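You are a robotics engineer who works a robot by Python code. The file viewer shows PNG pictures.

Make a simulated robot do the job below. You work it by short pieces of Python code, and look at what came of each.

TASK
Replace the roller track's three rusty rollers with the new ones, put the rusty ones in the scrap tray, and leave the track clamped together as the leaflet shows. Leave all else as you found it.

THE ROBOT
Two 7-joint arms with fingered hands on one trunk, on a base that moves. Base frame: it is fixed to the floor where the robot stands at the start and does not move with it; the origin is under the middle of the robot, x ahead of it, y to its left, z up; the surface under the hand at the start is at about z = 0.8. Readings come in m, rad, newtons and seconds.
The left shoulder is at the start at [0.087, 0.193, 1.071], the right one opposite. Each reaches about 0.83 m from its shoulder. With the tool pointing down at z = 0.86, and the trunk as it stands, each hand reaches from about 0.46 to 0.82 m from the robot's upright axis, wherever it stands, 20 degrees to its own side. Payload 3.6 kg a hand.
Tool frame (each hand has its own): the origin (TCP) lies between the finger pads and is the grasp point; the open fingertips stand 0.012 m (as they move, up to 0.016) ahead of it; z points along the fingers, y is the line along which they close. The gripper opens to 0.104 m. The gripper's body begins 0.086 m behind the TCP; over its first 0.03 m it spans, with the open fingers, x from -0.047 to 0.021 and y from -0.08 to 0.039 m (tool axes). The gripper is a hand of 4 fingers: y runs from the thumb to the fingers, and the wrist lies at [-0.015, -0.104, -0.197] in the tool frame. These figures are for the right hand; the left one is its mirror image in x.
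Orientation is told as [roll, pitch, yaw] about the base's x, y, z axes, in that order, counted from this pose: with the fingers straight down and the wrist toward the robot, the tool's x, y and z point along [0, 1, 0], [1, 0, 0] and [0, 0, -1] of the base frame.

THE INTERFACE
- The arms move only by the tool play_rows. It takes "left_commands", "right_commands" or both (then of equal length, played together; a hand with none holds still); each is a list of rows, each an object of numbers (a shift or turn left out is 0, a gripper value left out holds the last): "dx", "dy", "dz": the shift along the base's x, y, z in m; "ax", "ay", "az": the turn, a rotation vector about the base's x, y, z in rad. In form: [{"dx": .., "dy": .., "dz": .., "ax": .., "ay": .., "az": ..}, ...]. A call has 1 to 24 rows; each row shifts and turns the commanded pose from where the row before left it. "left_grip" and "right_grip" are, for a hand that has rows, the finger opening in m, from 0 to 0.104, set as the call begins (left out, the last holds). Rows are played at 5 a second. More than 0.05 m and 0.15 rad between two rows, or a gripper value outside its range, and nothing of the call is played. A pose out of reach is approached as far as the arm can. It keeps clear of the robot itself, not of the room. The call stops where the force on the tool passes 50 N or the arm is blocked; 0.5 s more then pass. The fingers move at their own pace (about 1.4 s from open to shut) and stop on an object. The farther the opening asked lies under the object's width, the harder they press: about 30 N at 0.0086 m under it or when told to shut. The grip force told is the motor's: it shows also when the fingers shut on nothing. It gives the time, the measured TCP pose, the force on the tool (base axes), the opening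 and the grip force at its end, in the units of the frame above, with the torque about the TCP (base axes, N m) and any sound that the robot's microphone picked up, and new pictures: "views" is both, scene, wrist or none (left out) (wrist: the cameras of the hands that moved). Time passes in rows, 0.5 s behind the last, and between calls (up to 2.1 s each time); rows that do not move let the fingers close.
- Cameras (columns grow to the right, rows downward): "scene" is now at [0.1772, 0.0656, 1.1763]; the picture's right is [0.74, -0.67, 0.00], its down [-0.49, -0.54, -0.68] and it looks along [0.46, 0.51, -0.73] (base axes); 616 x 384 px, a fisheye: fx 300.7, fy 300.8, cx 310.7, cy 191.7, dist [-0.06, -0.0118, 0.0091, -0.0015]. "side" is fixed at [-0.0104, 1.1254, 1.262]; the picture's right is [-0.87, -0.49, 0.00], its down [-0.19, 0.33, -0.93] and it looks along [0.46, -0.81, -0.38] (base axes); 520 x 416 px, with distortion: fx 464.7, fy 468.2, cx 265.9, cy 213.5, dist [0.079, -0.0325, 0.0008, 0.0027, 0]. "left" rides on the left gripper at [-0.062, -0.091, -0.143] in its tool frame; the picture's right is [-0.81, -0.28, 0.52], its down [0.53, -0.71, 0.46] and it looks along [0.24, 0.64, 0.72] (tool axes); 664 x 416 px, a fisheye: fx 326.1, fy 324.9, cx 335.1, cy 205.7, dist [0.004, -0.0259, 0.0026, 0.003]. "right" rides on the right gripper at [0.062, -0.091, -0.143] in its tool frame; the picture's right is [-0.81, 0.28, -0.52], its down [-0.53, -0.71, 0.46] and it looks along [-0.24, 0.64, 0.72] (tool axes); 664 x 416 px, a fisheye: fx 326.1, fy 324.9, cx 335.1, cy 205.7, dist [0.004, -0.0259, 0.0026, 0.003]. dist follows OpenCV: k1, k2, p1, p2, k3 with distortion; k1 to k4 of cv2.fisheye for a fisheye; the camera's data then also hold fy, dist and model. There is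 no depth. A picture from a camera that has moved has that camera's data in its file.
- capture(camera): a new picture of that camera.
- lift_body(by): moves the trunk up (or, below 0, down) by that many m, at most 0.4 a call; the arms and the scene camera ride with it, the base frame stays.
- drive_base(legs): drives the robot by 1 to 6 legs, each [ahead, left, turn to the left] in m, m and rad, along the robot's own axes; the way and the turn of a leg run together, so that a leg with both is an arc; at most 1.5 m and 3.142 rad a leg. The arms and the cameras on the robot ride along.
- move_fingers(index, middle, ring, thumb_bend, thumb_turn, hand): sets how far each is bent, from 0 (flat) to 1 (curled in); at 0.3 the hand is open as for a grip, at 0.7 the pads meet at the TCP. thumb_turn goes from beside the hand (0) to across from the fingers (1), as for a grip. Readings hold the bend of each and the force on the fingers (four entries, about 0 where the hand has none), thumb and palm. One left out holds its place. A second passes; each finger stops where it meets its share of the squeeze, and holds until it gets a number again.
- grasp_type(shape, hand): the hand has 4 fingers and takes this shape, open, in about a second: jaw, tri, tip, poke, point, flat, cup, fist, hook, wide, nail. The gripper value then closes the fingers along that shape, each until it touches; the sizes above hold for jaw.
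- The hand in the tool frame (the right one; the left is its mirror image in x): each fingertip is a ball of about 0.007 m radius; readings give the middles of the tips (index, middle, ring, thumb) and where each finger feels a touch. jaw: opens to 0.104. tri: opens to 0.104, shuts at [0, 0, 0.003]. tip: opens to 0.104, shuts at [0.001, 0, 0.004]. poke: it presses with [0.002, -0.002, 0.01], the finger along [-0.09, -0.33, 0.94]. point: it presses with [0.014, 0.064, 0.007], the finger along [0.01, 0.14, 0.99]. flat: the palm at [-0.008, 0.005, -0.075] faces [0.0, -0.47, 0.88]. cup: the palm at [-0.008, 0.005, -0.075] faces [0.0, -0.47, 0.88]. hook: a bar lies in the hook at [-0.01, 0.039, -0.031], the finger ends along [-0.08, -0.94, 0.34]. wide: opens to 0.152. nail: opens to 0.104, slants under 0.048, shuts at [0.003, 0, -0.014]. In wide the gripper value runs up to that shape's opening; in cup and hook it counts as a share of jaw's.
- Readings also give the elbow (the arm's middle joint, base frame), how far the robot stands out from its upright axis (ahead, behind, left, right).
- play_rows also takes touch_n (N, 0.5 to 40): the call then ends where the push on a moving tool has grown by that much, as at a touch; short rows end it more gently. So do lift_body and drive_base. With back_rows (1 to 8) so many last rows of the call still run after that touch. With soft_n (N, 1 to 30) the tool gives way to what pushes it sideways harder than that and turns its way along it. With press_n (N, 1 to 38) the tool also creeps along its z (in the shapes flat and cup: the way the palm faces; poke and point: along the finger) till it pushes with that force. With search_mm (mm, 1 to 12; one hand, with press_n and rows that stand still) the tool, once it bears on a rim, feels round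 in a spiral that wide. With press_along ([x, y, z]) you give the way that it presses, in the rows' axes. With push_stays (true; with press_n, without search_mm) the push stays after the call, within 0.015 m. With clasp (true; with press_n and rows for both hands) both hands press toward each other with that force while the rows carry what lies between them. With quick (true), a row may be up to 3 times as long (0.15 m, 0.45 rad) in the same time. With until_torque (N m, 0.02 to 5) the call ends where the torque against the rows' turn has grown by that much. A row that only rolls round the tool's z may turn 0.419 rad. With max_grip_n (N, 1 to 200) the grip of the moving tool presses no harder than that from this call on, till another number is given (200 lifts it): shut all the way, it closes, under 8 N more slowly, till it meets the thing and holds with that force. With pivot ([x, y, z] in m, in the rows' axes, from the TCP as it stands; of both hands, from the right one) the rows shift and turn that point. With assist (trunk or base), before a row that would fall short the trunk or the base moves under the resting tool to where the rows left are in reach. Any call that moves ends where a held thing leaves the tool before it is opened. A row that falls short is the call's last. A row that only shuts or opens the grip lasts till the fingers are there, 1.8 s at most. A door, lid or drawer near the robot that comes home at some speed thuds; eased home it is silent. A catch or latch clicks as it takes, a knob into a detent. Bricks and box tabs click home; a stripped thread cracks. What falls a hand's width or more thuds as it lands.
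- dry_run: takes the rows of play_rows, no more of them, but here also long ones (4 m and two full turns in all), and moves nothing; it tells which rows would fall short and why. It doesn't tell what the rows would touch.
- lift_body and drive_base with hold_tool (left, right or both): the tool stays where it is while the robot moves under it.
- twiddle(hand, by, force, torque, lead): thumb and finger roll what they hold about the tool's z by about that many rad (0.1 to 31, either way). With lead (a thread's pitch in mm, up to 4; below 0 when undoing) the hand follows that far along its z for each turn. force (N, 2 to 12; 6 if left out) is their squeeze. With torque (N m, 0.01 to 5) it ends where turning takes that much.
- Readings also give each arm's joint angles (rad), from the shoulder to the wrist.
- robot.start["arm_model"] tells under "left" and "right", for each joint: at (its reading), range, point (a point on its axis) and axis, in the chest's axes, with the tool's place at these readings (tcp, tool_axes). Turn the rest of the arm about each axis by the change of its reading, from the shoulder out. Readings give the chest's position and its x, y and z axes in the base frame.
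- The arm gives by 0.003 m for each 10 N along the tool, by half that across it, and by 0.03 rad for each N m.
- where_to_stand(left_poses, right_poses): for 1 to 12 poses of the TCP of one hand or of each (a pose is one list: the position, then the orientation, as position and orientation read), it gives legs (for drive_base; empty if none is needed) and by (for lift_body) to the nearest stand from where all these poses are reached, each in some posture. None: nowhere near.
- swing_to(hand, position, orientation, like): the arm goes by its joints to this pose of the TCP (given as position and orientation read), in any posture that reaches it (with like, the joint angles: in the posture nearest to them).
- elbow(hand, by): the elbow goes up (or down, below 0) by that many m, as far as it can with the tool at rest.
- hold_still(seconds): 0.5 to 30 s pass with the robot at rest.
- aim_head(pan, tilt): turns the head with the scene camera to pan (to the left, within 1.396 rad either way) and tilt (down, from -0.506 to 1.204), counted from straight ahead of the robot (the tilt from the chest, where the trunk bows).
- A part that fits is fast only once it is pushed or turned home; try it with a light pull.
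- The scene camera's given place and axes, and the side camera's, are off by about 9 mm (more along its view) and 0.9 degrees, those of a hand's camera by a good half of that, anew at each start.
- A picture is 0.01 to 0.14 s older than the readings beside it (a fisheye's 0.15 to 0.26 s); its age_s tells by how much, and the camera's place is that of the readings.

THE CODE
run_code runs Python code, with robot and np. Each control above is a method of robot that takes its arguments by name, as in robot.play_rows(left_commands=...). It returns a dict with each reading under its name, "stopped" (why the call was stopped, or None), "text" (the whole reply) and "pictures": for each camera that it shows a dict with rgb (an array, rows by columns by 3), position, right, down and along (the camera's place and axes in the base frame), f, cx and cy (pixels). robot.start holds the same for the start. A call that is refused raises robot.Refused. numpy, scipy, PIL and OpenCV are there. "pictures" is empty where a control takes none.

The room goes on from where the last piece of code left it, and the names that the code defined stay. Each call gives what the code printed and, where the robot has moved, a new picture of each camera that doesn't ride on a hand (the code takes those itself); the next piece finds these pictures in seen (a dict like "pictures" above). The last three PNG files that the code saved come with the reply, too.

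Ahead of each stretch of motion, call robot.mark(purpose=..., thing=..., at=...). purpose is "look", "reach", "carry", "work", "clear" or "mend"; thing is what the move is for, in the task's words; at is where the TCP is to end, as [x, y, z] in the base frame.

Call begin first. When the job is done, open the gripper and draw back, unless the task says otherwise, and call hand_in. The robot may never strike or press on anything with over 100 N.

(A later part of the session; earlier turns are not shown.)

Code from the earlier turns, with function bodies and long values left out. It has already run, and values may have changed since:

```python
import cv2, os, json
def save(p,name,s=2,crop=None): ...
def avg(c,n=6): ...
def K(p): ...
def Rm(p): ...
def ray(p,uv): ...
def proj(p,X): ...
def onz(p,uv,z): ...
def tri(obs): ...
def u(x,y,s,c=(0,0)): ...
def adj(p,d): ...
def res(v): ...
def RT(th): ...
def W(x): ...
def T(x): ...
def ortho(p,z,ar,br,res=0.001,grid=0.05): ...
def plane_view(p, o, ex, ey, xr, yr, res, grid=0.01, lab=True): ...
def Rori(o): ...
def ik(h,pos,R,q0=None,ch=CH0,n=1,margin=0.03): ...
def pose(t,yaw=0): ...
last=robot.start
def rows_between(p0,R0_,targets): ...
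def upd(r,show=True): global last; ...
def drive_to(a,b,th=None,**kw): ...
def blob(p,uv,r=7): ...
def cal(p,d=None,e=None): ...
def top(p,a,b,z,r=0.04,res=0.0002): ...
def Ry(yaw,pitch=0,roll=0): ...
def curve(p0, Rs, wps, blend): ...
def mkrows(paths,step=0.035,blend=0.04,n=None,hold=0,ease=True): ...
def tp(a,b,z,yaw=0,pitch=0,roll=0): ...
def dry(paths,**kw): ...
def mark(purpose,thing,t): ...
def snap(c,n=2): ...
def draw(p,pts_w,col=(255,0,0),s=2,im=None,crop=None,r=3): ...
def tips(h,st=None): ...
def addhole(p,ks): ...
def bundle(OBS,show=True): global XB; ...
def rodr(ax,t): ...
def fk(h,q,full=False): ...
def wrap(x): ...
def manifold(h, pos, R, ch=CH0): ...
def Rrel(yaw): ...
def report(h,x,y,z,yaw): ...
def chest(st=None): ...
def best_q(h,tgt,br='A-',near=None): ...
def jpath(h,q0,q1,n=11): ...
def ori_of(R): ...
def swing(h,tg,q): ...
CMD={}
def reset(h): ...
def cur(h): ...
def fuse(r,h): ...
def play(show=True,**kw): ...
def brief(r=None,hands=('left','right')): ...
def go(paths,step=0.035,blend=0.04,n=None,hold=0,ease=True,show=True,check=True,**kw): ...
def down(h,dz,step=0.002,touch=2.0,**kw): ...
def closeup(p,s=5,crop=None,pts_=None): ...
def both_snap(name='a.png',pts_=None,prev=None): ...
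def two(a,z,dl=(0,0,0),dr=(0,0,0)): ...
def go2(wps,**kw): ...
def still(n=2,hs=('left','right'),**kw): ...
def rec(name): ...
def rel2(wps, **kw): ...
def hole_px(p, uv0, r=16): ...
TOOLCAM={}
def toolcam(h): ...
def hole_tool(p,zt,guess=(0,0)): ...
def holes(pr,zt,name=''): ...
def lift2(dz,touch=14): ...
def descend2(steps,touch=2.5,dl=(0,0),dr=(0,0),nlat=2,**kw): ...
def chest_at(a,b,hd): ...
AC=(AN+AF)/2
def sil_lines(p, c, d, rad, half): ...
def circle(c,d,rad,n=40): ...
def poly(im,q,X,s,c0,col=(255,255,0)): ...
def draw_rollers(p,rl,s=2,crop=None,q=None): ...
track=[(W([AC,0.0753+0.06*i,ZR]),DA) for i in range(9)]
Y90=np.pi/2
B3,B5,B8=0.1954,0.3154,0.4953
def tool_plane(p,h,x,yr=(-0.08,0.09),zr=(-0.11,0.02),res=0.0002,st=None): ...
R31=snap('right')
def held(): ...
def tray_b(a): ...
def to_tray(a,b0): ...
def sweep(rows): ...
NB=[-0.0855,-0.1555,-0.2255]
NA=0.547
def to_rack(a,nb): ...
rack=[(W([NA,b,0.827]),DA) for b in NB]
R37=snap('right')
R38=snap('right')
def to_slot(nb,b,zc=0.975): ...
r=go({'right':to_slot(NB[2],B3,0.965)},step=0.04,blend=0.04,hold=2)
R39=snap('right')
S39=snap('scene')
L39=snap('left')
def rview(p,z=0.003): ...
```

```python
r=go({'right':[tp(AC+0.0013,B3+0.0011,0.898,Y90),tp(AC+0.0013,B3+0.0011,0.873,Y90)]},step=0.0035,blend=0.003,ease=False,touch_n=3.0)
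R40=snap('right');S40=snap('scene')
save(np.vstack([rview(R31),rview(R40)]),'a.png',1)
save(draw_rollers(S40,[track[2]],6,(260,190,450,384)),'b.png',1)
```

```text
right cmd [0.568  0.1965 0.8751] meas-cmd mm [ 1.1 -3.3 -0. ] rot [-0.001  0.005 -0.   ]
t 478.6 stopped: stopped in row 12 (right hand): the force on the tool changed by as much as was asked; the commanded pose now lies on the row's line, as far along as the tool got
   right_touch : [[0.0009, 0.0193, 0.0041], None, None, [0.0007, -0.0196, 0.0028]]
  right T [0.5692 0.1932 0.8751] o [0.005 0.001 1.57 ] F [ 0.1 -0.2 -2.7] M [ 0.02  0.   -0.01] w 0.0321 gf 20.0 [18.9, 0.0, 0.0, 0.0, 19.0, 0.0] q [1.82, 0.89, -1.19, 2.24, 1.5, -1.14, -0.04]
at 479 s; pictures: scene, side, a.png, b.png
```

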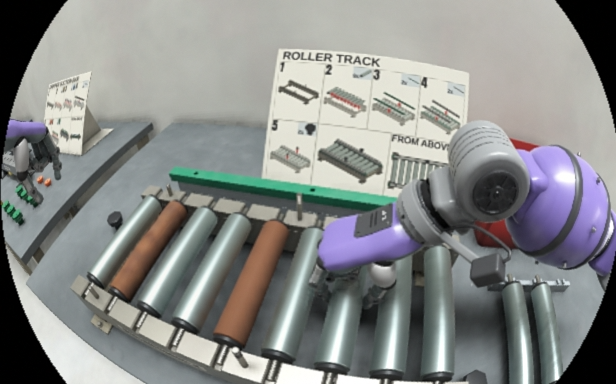

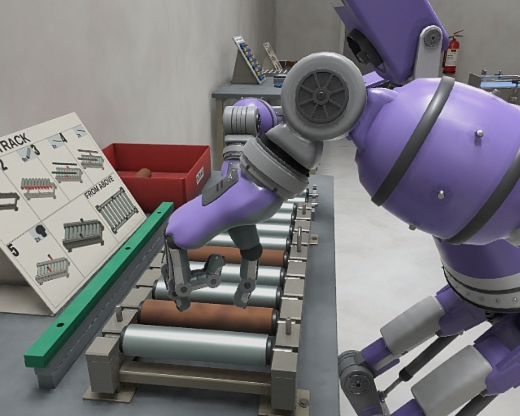

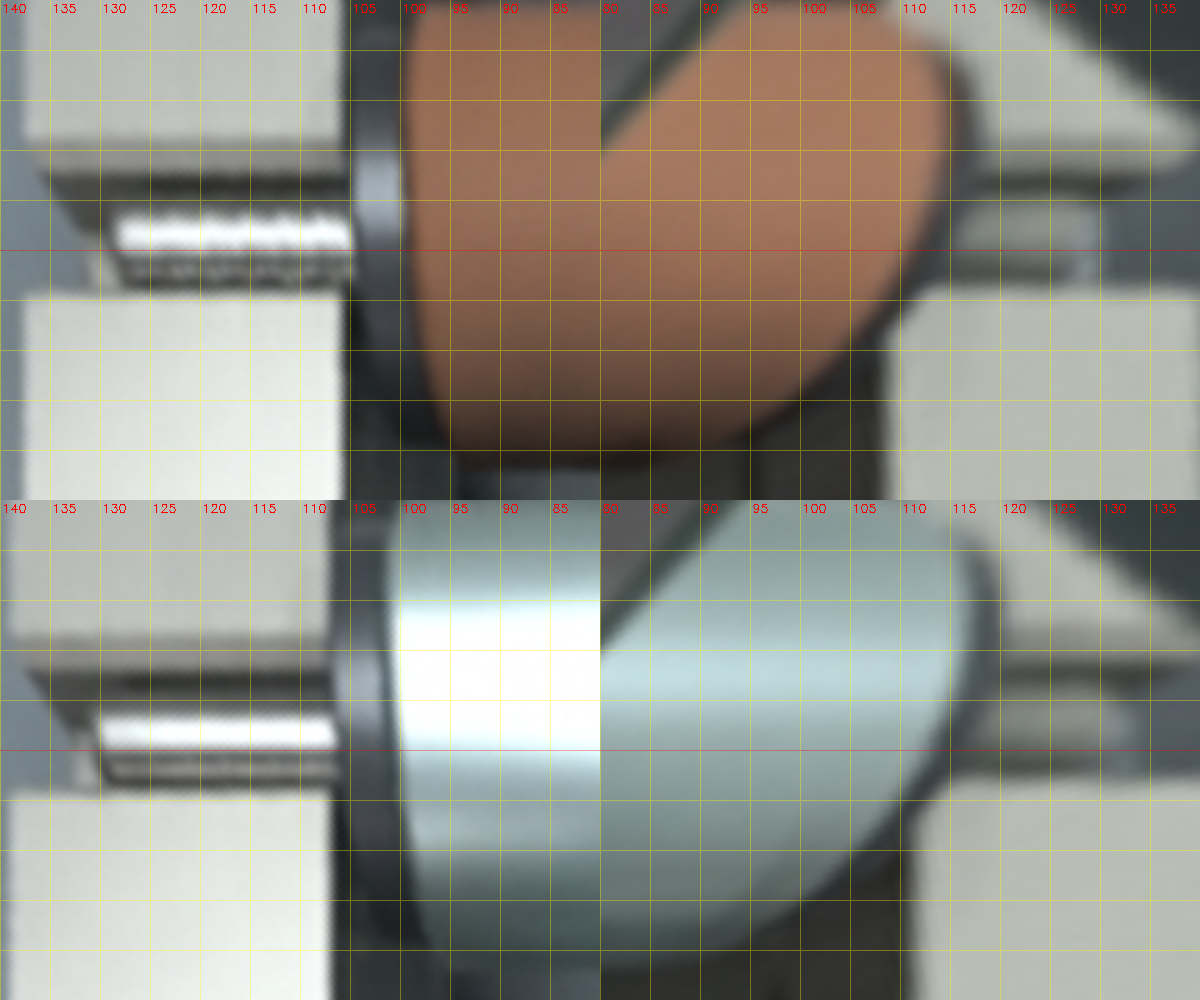

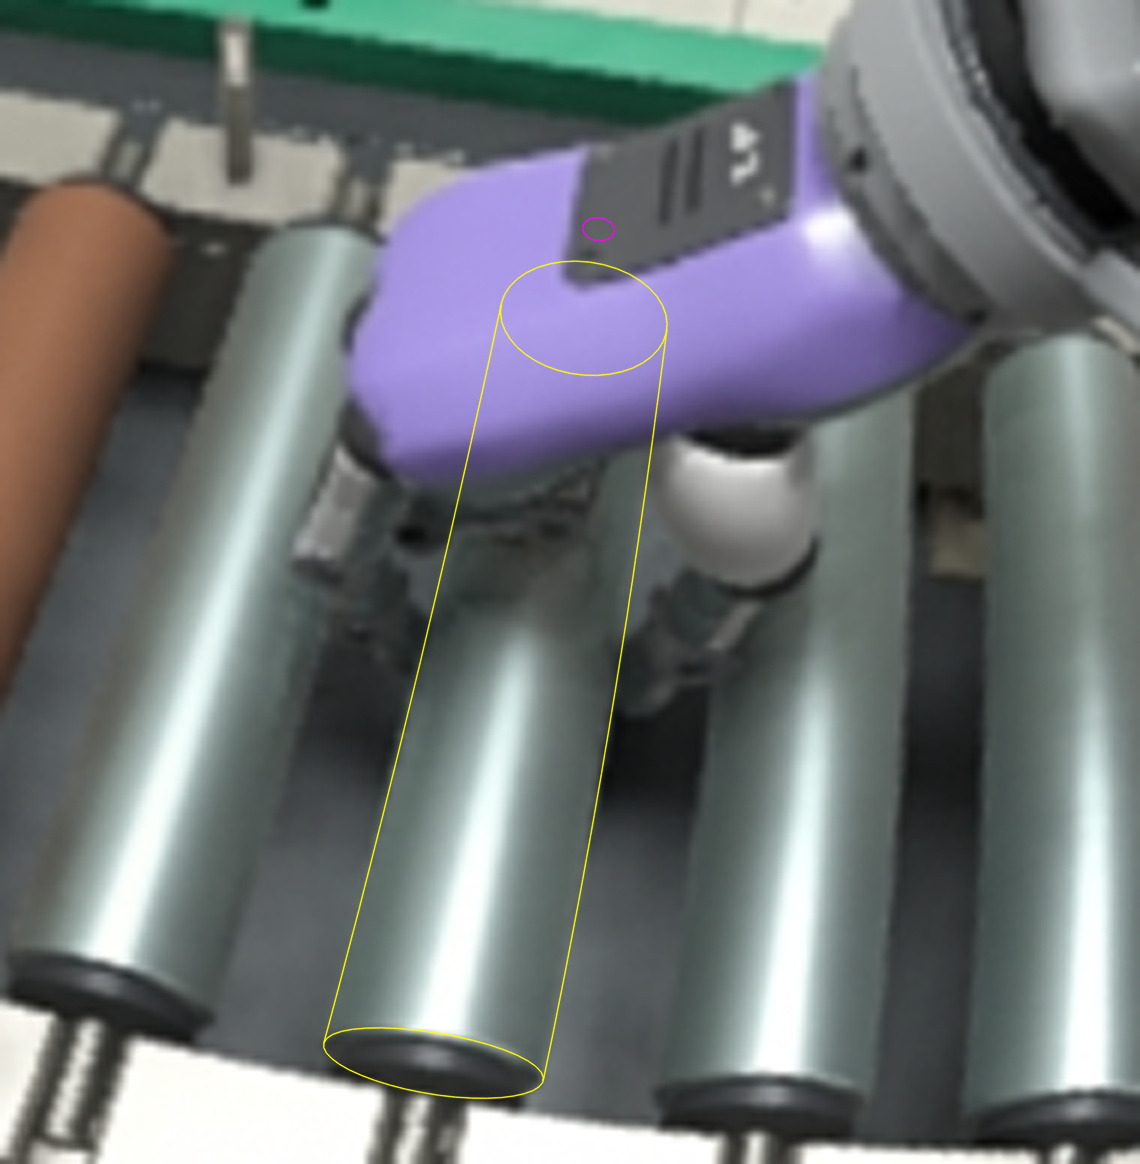

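```python
mark('clear','first new roller',[AC,B3,0.915])
CMD['right'][2]=np.ones(3)*2
r=still(2,['right'],right_grip=0.042)
R41=snap('right')
mark('reach','second rusty roller',[AC,B5,0.878])
r=go({'right':[tp(AC,B3,0.93,Y90),tp(AC,B5,0.93,Y90),tp(AC,B5,0.905,Y90)]},step=0.025,blend=0.02,right_grip=0.042)
S42=snap('scene');R42=snap('right')
r=go({'right':[tp(AC,B5,0.8785,Y90)]},step=0.005,touch_n=4,ease=False)
R43=snap('right')
save(np.vstack([rview(R41),rview(R43)]),'a.png',1)
save(draw_rollers(R42,track,2),'b.png',1)
```

```text
right cmd [0.568  0.1965 0.8751] meas-cmd mm [ 1.2 -3.4 -0. ] rot [ 0.001  0.005 -0.   ]
t 479.8 stopped: None
   right_touch : [[0.0032, 0.0421, -0.0083], None, None, [0.001, -0.0419, -0.0075]]
  right T [0.5692 0.1931 0.8751] o [ 0.005 -0.001  1.57 ] F [ 0.1 -0.3 -0.3] M [-0.04 -0.02 -0.03] w 0.0426 gf 0.0 [0.7, 0.0, 0.1, 0.0, 0.4, 0.1] q [1.82, 0.89, -1.19, 2.24, 1.5, -1.14, -0.05]
  right cmd [0.5662 0.3151 0.9044] meas-cmd mm [-0.8 -0.4 -0.9] rot [-0.001  0.007 -0.   ]
t 482.4 stopped: None
  right T [0.5659 0.315  0.9041] o [0.007 0.001 1.57 ] F [-0.3  0.1 -0.1] M [ 0.03 -0.05 -0.01] w 0.0423 gf 0.1 [0.0, 0.1, 0.0, 0.0, 0.1, 0.0] q [1.95, 0.48, -1.25, 2.01, 1.4, -1.21, 0.15]
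  right cmd [0.5674 0.3146 0.8786] meas-cmd mm [ 1.4 -2.   0.2] rot [-0.001  0.005 -0.   ]
t 484.0 stopped: None
  right T [0.5682 0.3134 0.8787] o [0.005 0.001 1.57 ] F [-0.8 -0.1  0.3] M [ 0.    0.01 -0.01] w 0.0423 gf 0.0 [0.1, 0.1, 0.0, 0.1, 0.0, 0.0] q [1.9, 0.48, -1.28, 2.01, 1.35, -1.18, 0.13]
at 484 s; pictures: scene, side, a.png, b.png
```

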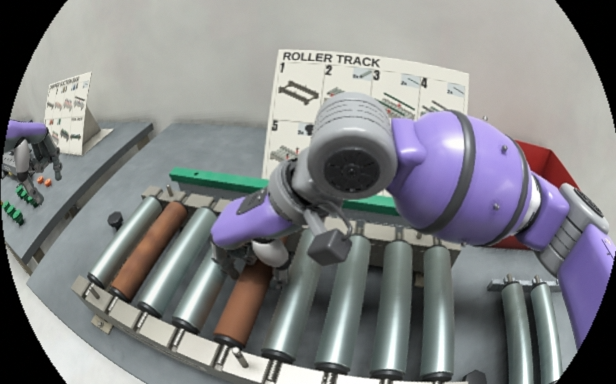

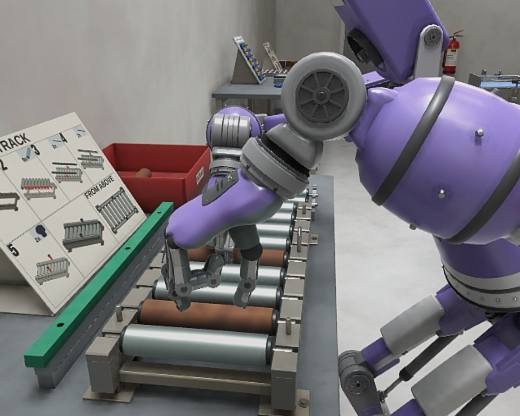

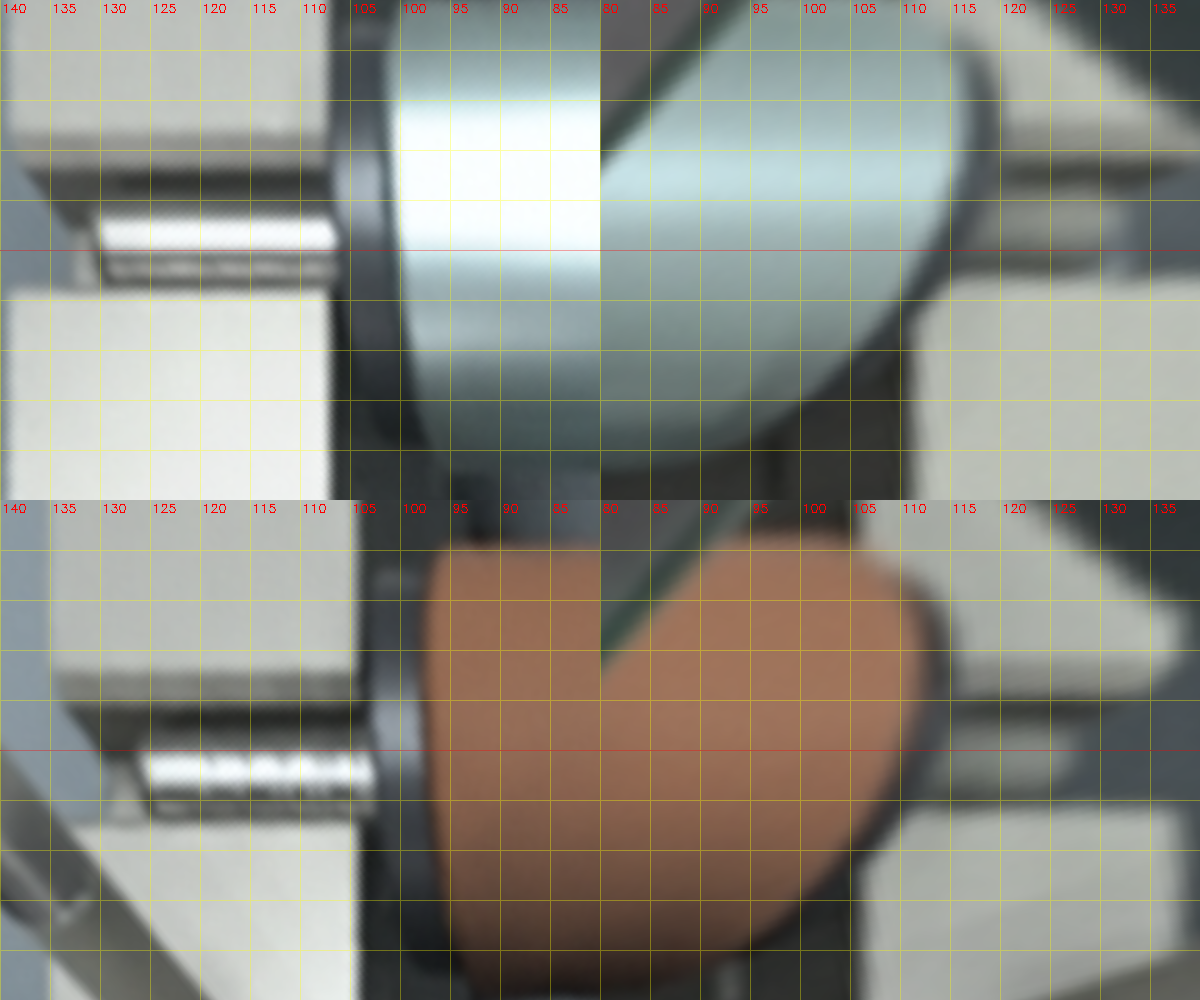

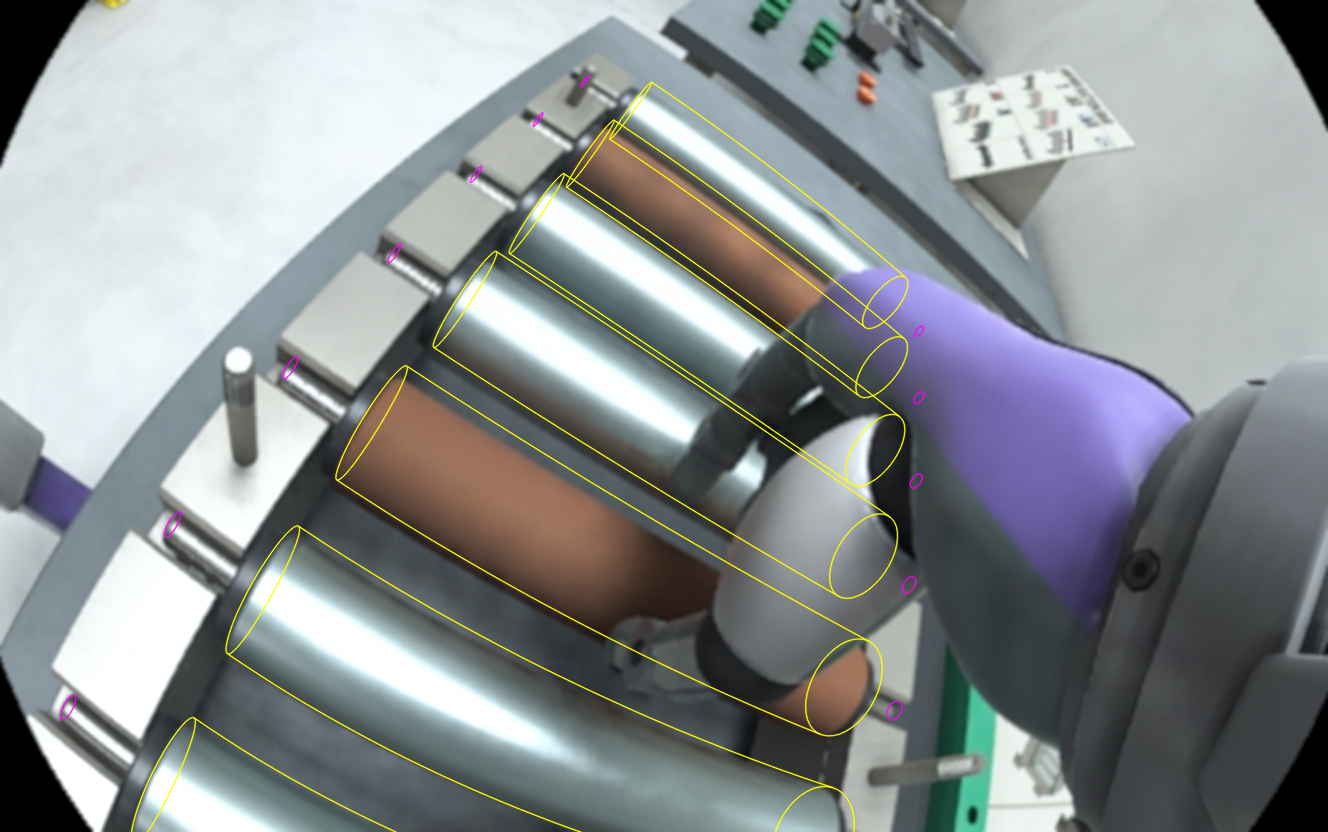

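```python
r=play(right_commands=[dict(dz=-0.001),dict(dx=0.0),dict(dx=0.0)],right_grip=0.0,max_grip_n=20)
if r['right_grip_force']<17: r=still(1,['right'],right_grip=0.0)
R44=snap('right')
def good_pinch(r,h='right',lo=0.036,hi=0.042):
    t=r.get(h+'_touch'); return bool(t and t[0] and t[3] and lo<t[0][1]-t[3][1]<hi and r[h+'_grip_force']>10)
assert good_pinch(r)
mark('carry','second rusty roller',[0.895,tray_b(0.895),0.826])
r=play(right_commands=[dict(dz=x) for x in [0.003]+[0.005]*6],touch_n=12)
R45=snap('right')
save(np.vstack([rview(R44),rview(R45)]),'a.png',1)
print(good_pinch(r))
```

```text
right cmd [0.5674 0.3146 0.8776] meas-cmd mm [0.3 0.4 0.9] rot [-0.001  0.004  0.002]
t 485.1 stopped: None
   right_touch : [[-0.0013, 0.0197, 0.0028], None, None, [-0.0001, -0.0214, 0.0032]]
  right T [0.5676 0.3149 0.8785] o [0.005 0.001 1.572] F [ 0.1 -0.5  0.3] M [-0.03 -0.03 -0.01] w 0.0337 gf 19.4 [18.4, 0.1, 0.1, 0.0, 18.7, 0.0] q [1.9, 0.48, -1.28, 2.01, 1.35, -1.17, 0.13]
  right cmd [0.5674 0.3146 0.9106] meas-cmd mm [-0.6 -0.4  0.5] rot [-0.001  0.004 -0.   ]
t 486.9 stopped: None
   right_touch : [[0.0002, 0.0197, 0.0025], None, None, [0.0002, -0.0213, 0.0032]]
  right T [0.5668 0.3141 0.9111] o [0.005 0.001 1.57 ] F [ 0.1  0.4 -2.8] M [ 0.01 -0.02  0.01] w 0.0321 gf 20.5 [18.5, 0.0, 0.0, 0.0, 18.2, 0.0] q [1.96, 0.47, -1.23, 2.0, 1.41, -1.23, 0.15]
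True
at 487 s; pictures: scene, side, a.png
```

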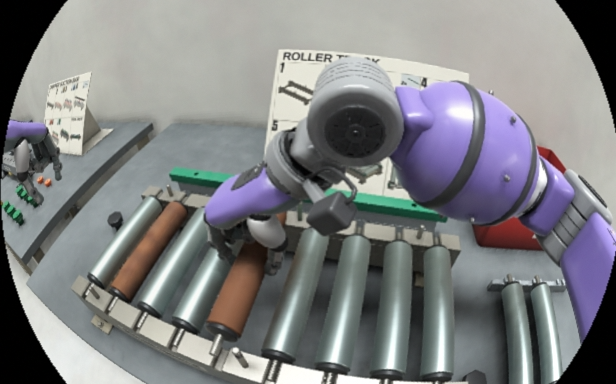

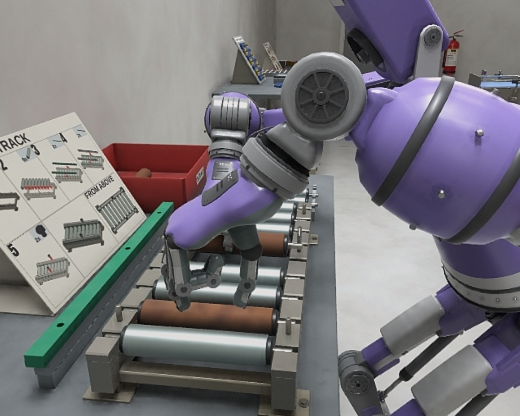

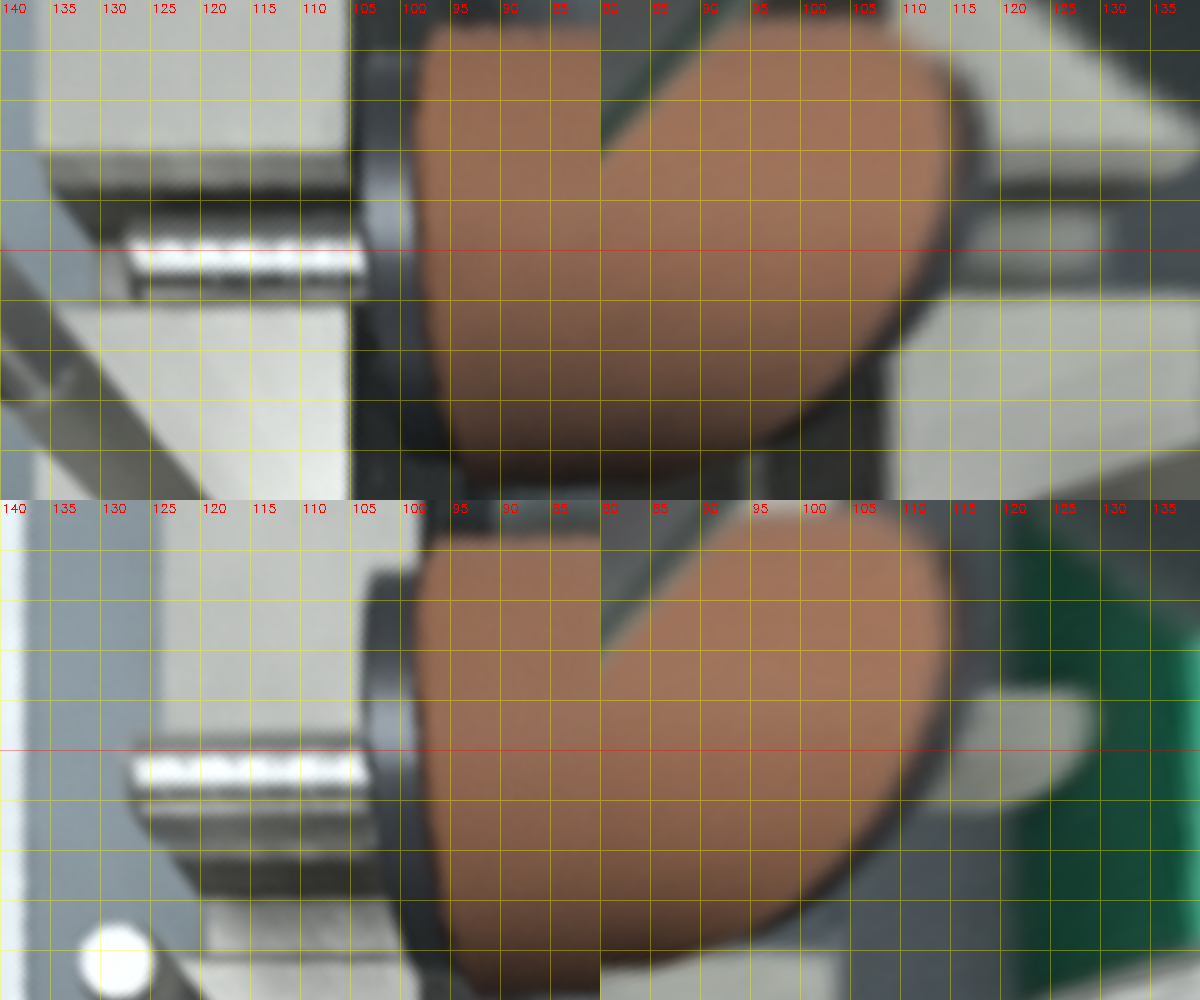

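```python
def maxrow(rows): 
    return max(np.linalg.norm([x.get(k,0) for k in('dx','dy','dz')]) for x in rows),max(np.linalg.norm([x.get(k,0) for k in('ax','ay','az')]) for x in rows)
def to_tray(a,b0,zend=0.845):
    tb=tray_b(a)
    return [tp(AC,b0,0.978,Y90),tp(0.60,0.02,0.978,1.1),tp(0.78,tb+0.01,0.965,0.25),tp(a,tb,0.95,0.045),tp(a,tb,zend,0.045)]
w=to_tray(0.893,B5); rows=mkrows({'right':w},step=0.045,blend=0.045)['right_commands']; print(maxrow(rows))
if maxrow(rows)[0]<0.05:
    r=go({'right':w},step=0.045,blend=0.045)
    assert good_pinch(r)
    r=down('right',0.027,0.003,2.8)
    R46=snap('right'); save(R46,'a.png',2)
```

```text
(np.float64(0.04390299037930872), np.float64(0.10307719650395977))
  right cmd [ 0.893 -0.204  0.845] meas-cmd mm [-0.7  1.5  0.2] rot [0.001 0.    0.002]
t 492.2 stopped: None
   right_touch : [[0.0012, 0.019, 0.0027], None, None, [0.0015, -0.02, 0.0031]]
  right T [ 0.8923 -0.2025  0.8452] o [0.001 0.    0.047] F [ 0.3 -0.  -3.1] M [0.02 0.04 0.01] w 0.032 gf 20.3 [17.8, 0.0, 0.0, 0.0, 17.5, 0.0] q [1.77, 1.1, -1.04, 1.1, 1.25, -1.0, 0.14]
  right cmd [ 0.893 -0.204  0.828] meas-cmd mm [1.5 0.  0. ] rot [-0.001 -0.001  0.004]
t 494.3 stopped: stopped in row 8 (right hand): the force on the tool changed by as much as was asked; the commanded pose now lies on the row's line, as far along as the tool got
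   right_touch : [[-0.0001, 0.0191, 0.0034], None, None, [0.0014, -0.0196, 0.0026]]
  right T [ 0.8945 -0.204   0.828 ] o [-0.001 -0.001  0.049] F [-0.2 -0.2 -2. ] M [ 0.02 -0.02  0.05] w 0.0315 gf 20.1 [18.3, 0.1, 0.0, 0.1, 18.1, 0.0] q [1.73, 1.09, -1.04, 1.08, 1.25, -0.96, 0.13]
at 494 s; pictures: scene, side, a.png
```

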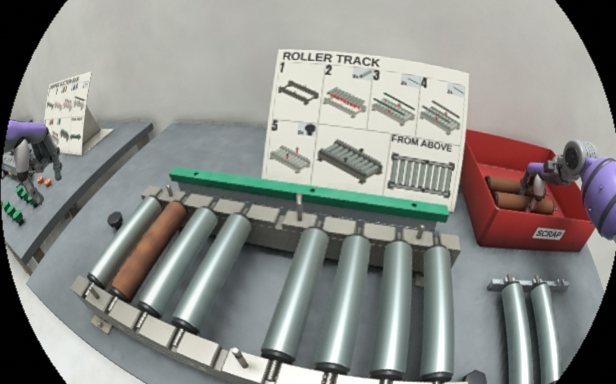

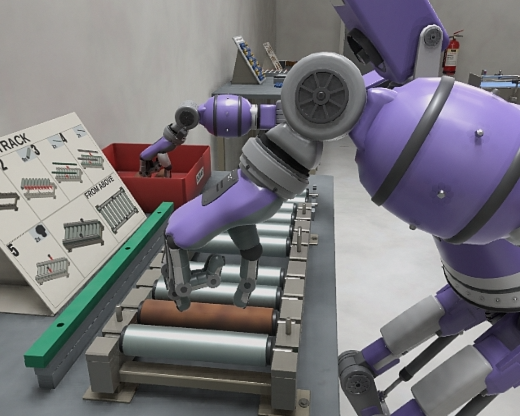

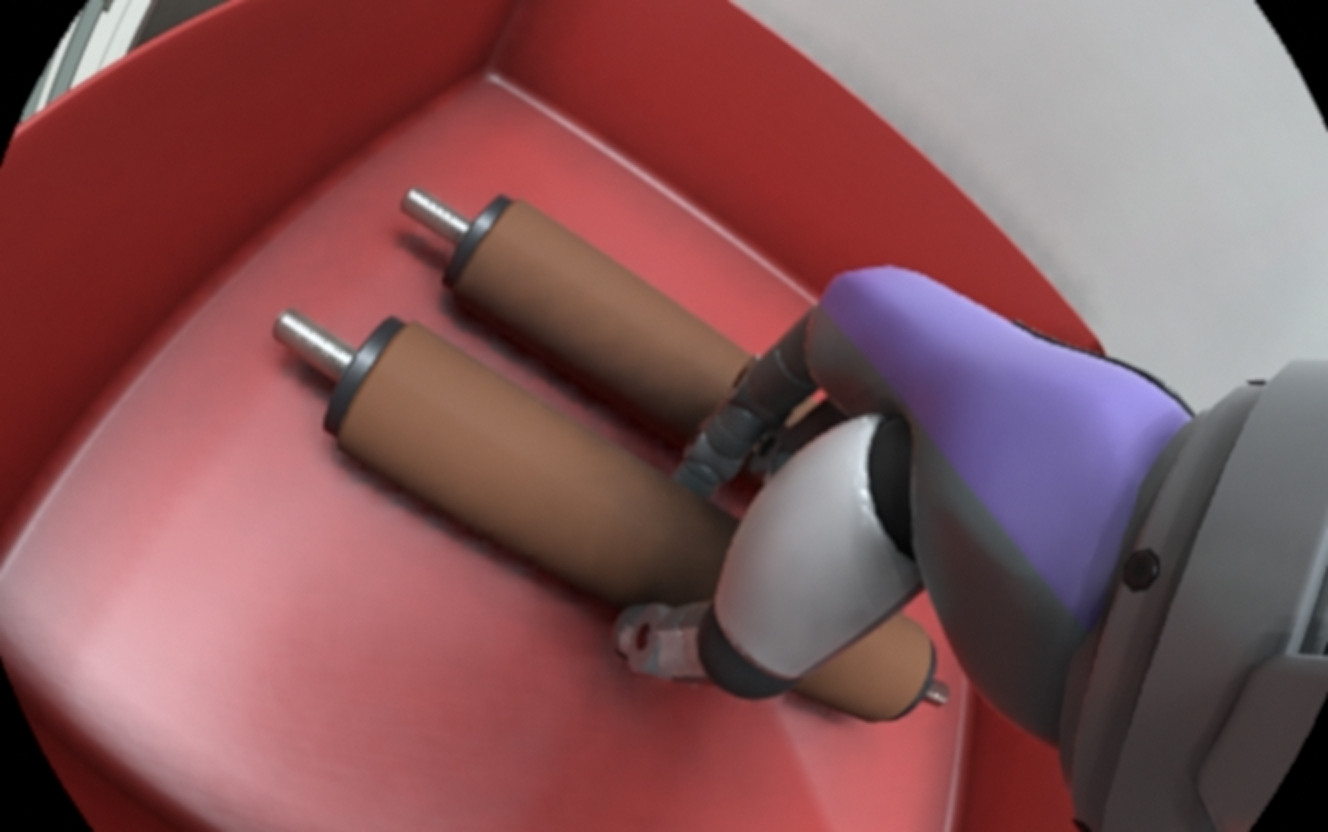

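```python
mark('clear','second rusty roller',[0.88,tray_b(0.893),0.95])
r=still(2,['right'],right_grip=0.046,show=False)
NA=0.5465
mark('reach','second new roller',[NA,NB[1],0.831])
w=to_rack(0.893,NB[1]); w[-1]=tp(NA,NB[1],0.86,Y90)
r=go({'right':w},step=0.045,blend=0.03,right_grip=0.05)
R47=snap('right')
r=go({'right':[tp(NA,NB[1],0.8308,Y90)]},step=0.012)
r=still(2,['right'],right_grip=0.0,max_grip_n=20)
R48=snap('right')
save(np.vstack([rview(R37),rview(R48)]),'a.png',1); print(good_pinch(r))
```

```text
right cmd [ 0.5465 -0.1556  0.8596] meas-cmd mm [-0.  -0.5 -1.3] rot [-0.    -0.001 -0.001]
t 500.9 stopped: None
  right T [ 0.5465 -0.156   0.8587] o [-0.001  0.     1.569] F [-0.4 -0.1  0.6] M [ 0.03  0.01 -0.01] w 0.0484 gf 0.1 [0.0, 0.0, 0.0, 0.0, 0.0, 0.0] q [1.72, 1.92, -1.34, 2.04, 2.28, -1.18, -1.43]
  right cmd [ 0.5466 -0.1552  0.8307] meas-cmd mm [ 0.3  1.3 -0.4] rot [-0.    -0.001 -0.001]
t 502.2 stopped: None
  right T [ 0.5468 -0.1542  0.8304] o [-0.001  0.     1.569] F [ 0.1 -0.8 -0.2] M [ 0.03 -0.01  0.  ] w 0.0484 gf 0.1 [0.0, 0.0, 0.1, 0.0, 0.0, 0.0] q [1.7, 1.9, -1.41, 2.03, 2.26, -1.1, -1.48]
  right cmd [ 0.5466 -0.1552  0.8307] meas-cmd mm [0.5 2.  0.1] rot [-0.    -0.004 -0.006]
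t 503.9 stopped: None
   right_touch : [[0.0041, 0.0167, 0.0039], None, None, [0.0019, -0.0215, 0.0032]]
  right T [ 0.5471 -0.1532  0.8308] o [-0.004  0.     1.564] F [0.2 0.5 0.1] M [-0.02 -0.04 -0.22] w 0.0319 gf 20.3 [19.5, 0.0, 0.0, 0.1, 18.4, 0.0] q [1.7, 1.9, -1.41, 2.03, 2.26, -1.1, -1.48]
True
at 504 s; pictures: scene, side, a.png
```

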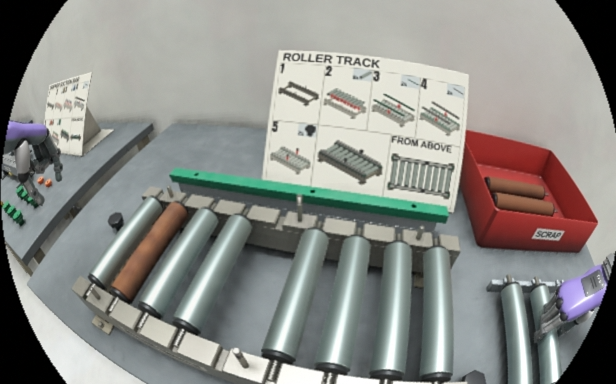

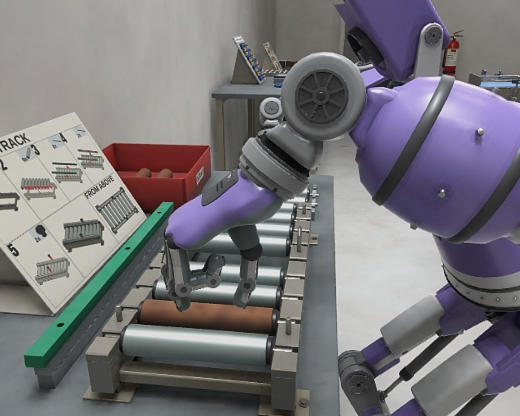

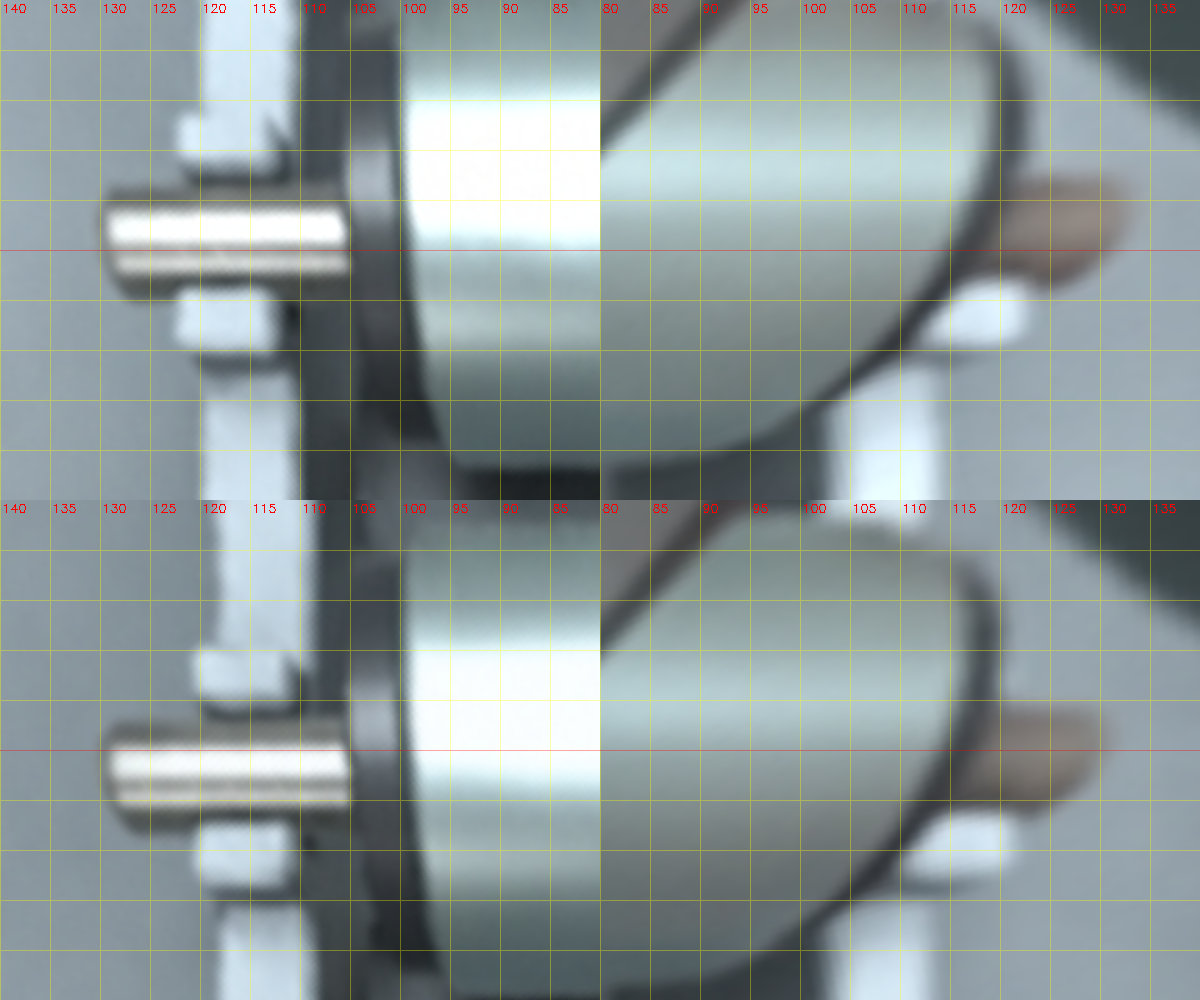

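```python
import inspect
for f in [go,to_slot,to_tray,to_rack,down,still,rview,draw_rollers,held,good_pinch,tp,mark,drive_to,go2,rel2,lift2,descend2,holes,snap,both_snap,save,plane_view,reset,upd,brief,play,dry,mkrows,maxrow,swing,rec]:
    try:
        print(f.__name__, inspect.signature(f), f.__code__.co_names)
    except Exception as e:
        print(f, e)
print(last.keys())
print(CMD)
w=to_slot(NB[1],B5,zc=0.975)
for x in w: print(x)
```

```text
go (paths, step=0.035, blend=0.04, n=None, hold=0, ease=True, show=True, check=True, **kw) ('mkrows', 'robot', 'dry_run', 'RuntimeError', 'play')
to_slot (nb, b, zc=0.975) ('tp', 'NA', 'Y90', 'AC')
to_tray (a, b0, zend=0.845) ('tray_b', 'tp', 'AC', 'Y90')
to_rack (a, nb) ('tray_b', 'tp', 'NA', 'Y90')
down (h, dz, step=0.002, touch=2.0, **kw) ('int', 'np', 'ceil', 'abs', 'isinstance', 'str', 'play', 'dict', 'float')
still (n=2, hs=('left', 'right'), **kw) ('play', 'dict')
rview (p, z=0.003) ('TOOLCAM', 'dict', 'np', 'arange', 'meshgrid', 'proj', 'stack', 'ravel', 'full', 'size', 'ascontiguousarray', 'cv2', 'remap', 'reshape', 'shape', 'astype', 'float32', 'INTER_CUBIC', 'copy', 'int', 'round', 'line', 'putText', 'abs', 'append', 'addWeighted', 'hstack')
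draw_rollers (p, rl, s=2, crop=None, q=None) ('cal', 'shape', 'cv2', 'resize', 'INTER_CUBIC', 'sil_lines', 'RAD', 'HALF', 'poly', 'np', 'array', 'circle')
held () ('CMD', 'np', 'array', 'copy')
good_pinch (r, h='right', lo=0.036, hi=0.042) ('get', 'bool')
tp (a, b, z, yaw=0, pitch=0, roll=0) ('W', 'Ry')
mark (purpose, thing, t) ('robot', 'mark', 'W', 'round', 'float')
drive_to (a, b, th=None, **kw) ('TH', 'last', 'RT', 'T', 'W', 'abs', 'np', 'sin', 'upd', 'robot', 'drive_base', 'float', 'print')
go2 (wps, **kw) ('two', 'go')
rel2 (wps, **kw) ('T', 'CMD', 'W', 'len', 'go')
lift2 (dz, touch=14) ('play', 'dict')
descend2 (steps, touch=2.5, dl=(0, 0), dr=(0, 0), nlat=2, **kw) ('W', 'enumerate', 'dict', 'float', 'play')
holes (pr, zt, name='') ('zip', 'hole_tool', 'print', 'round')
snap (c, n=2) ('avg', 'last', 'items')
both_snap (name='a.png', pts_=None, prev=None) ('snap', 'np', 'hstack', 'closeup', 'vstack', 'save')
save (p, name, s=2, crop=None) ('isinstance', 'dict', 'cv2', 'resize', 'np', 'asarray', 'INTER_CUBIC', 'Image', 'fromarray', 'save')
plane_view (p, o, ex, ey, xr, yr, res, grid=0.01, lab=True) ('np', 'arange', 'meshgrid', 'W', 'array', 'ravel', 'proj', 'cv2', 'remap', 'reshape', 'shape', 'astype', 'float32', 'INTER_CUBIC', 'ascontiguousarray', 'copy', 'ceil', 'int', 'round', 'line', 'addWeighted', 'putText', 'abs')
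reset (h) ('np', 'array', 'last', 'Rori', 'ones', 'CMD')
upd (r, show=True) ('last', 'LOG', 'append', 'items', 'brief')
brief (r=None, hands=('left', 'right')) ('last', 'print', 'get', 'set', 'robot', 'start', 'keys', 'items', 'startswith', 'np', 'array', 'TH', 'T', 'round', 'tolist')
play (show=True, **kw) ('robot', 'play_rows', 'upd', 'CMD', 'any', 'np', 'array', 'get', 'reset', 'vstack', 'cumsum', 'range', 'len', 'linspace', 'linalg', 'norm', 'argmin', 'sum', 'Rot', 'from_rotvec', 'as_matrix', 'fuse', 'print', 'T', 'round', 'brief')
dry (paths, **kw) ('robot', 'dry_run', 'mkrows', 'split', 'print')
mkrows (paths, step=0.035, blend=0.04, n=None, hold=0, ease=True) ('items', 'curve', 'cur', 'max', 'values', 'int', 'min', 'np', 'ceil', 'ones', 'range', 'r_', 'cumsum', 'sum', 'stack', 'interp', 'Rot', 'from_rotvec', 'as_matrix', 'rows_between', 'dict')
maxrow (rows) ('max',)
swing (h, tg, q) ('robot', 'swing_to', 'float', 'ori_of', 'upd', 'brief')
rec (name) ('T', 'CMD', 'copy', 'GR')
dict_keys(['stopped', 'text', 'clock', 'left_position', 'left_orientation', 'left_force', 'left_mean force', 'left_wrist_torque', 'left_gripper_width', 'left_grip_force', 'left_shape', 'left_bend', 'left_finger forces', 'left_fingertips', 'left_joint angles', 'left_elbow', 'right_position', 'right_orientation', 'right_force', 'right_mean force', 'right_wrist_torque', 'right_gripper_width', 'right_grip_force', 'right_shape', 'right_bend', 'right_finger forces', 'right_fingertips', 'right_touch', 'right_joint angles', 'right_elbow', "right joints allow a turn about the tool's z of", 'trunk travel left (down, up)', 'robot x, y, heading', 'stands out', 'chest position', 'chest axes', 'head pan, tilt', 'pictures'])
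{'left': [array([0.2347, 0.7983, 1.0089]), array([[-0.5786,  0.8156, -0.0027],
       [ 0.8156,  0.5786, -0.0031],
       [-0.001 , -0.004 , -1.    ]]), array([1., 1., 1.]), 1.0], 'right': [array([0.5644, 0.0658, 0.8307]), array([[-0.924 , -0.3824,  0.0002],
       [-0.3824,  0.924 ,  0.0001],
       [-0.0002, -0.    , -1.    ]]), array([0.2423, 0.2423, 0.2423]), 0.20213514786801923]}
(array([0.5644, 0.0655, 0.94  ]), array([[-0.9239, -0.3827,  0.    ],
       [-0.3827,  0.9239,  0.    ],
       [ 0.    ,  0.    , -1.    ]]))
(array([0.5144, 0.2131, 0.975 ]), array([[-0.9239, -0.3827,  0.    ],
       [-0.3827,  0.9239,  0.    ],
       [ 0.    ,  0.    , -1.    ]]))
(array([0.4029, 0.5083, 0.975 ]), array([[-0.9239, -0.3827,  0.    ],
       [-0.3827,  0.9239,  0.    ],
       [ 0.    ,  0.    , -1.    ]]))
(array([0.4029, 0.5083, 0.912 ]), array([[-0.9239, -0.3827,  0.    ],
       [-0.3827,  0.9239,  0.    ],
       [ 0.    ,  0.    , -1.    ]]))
at 504 s; pictures: none, as the robot has not moved
```

```python
mark('carry','new roller 2',[AC,B5+0.002,0.877])
r=go({'right':[tp(NA,NB[1],0.87,Y90)]},step=0.015)
print(r['stopped'])
if not r['stopped'] and good_pinch(r):
    w=to_slot(NB[1],B5+0.002,zc=0.975)
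    rows=mkrows({'right':w},hold=2)
    print({k:(len(v),maxrow(v)) for k,v in rows.items()} if isinstance(rows,dict) else rows)
    r=go({'right':w},hold=2)
    R49=snap('right')
    save(np.vstack([rview(R44),rview(R49)]),'a.png',1)
    save(R49,'b.png',1.5)
```

```text
right cmd [ 0.5465 -0.1555  0.87  ] meas-cmd mm [-0.3  0.5  0.6] rot [ 0.001 -0.002  0.002]
t 505.4 stopped: None
   right_touch : [[0.0048, 0.0174, 0.0037], None, None, [0.001, -0.0219, 0.003]]
  right T [ 0.5462 -0.155   0.8706] o [-0.002 -0.001  1.572] F [-0.1  0.3 -3.6] M [-0.    0.02 -0.01] w 0.0311 gf 20.3 [19.8, 0.1, 0.0, 0.0, 19.7, 0.1] q [1.72, 1.93, -1.3, 2.04, 2.3, -1.21, -1.42]
None
{'right_commands': (24, (np.float64(0.031102052837380052), np.float64(9.885224402162299e-20)))}
  right cmd [0.5667 0.3174 0.912 ] meas-cmd mm [ 0.8 -0.3  0. ] rot [ 0.001 -0.002  0.002]
t 510.3 stopped: None
   right_touch : [[0.0054, 0.0172, 0.0042], None, None, [0.0055, -0.0226, 0.0034]]
  right T [0.5676 0.3171 0.912 ] o [-0.002 -0.001  1.572] F [-0.2  0.3 -3.2] M [-0.   -0.03 -0.02] w 0.0313 gf 19.6 [19.2, 0.0, 0.0, 0.0, 19.1, 0.0] q [1.96, 0.46, -1.23, 2.0, 1.4, -1.23, 0.16]
at 510 s; pictures: scene, side, a.png, b.png
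```

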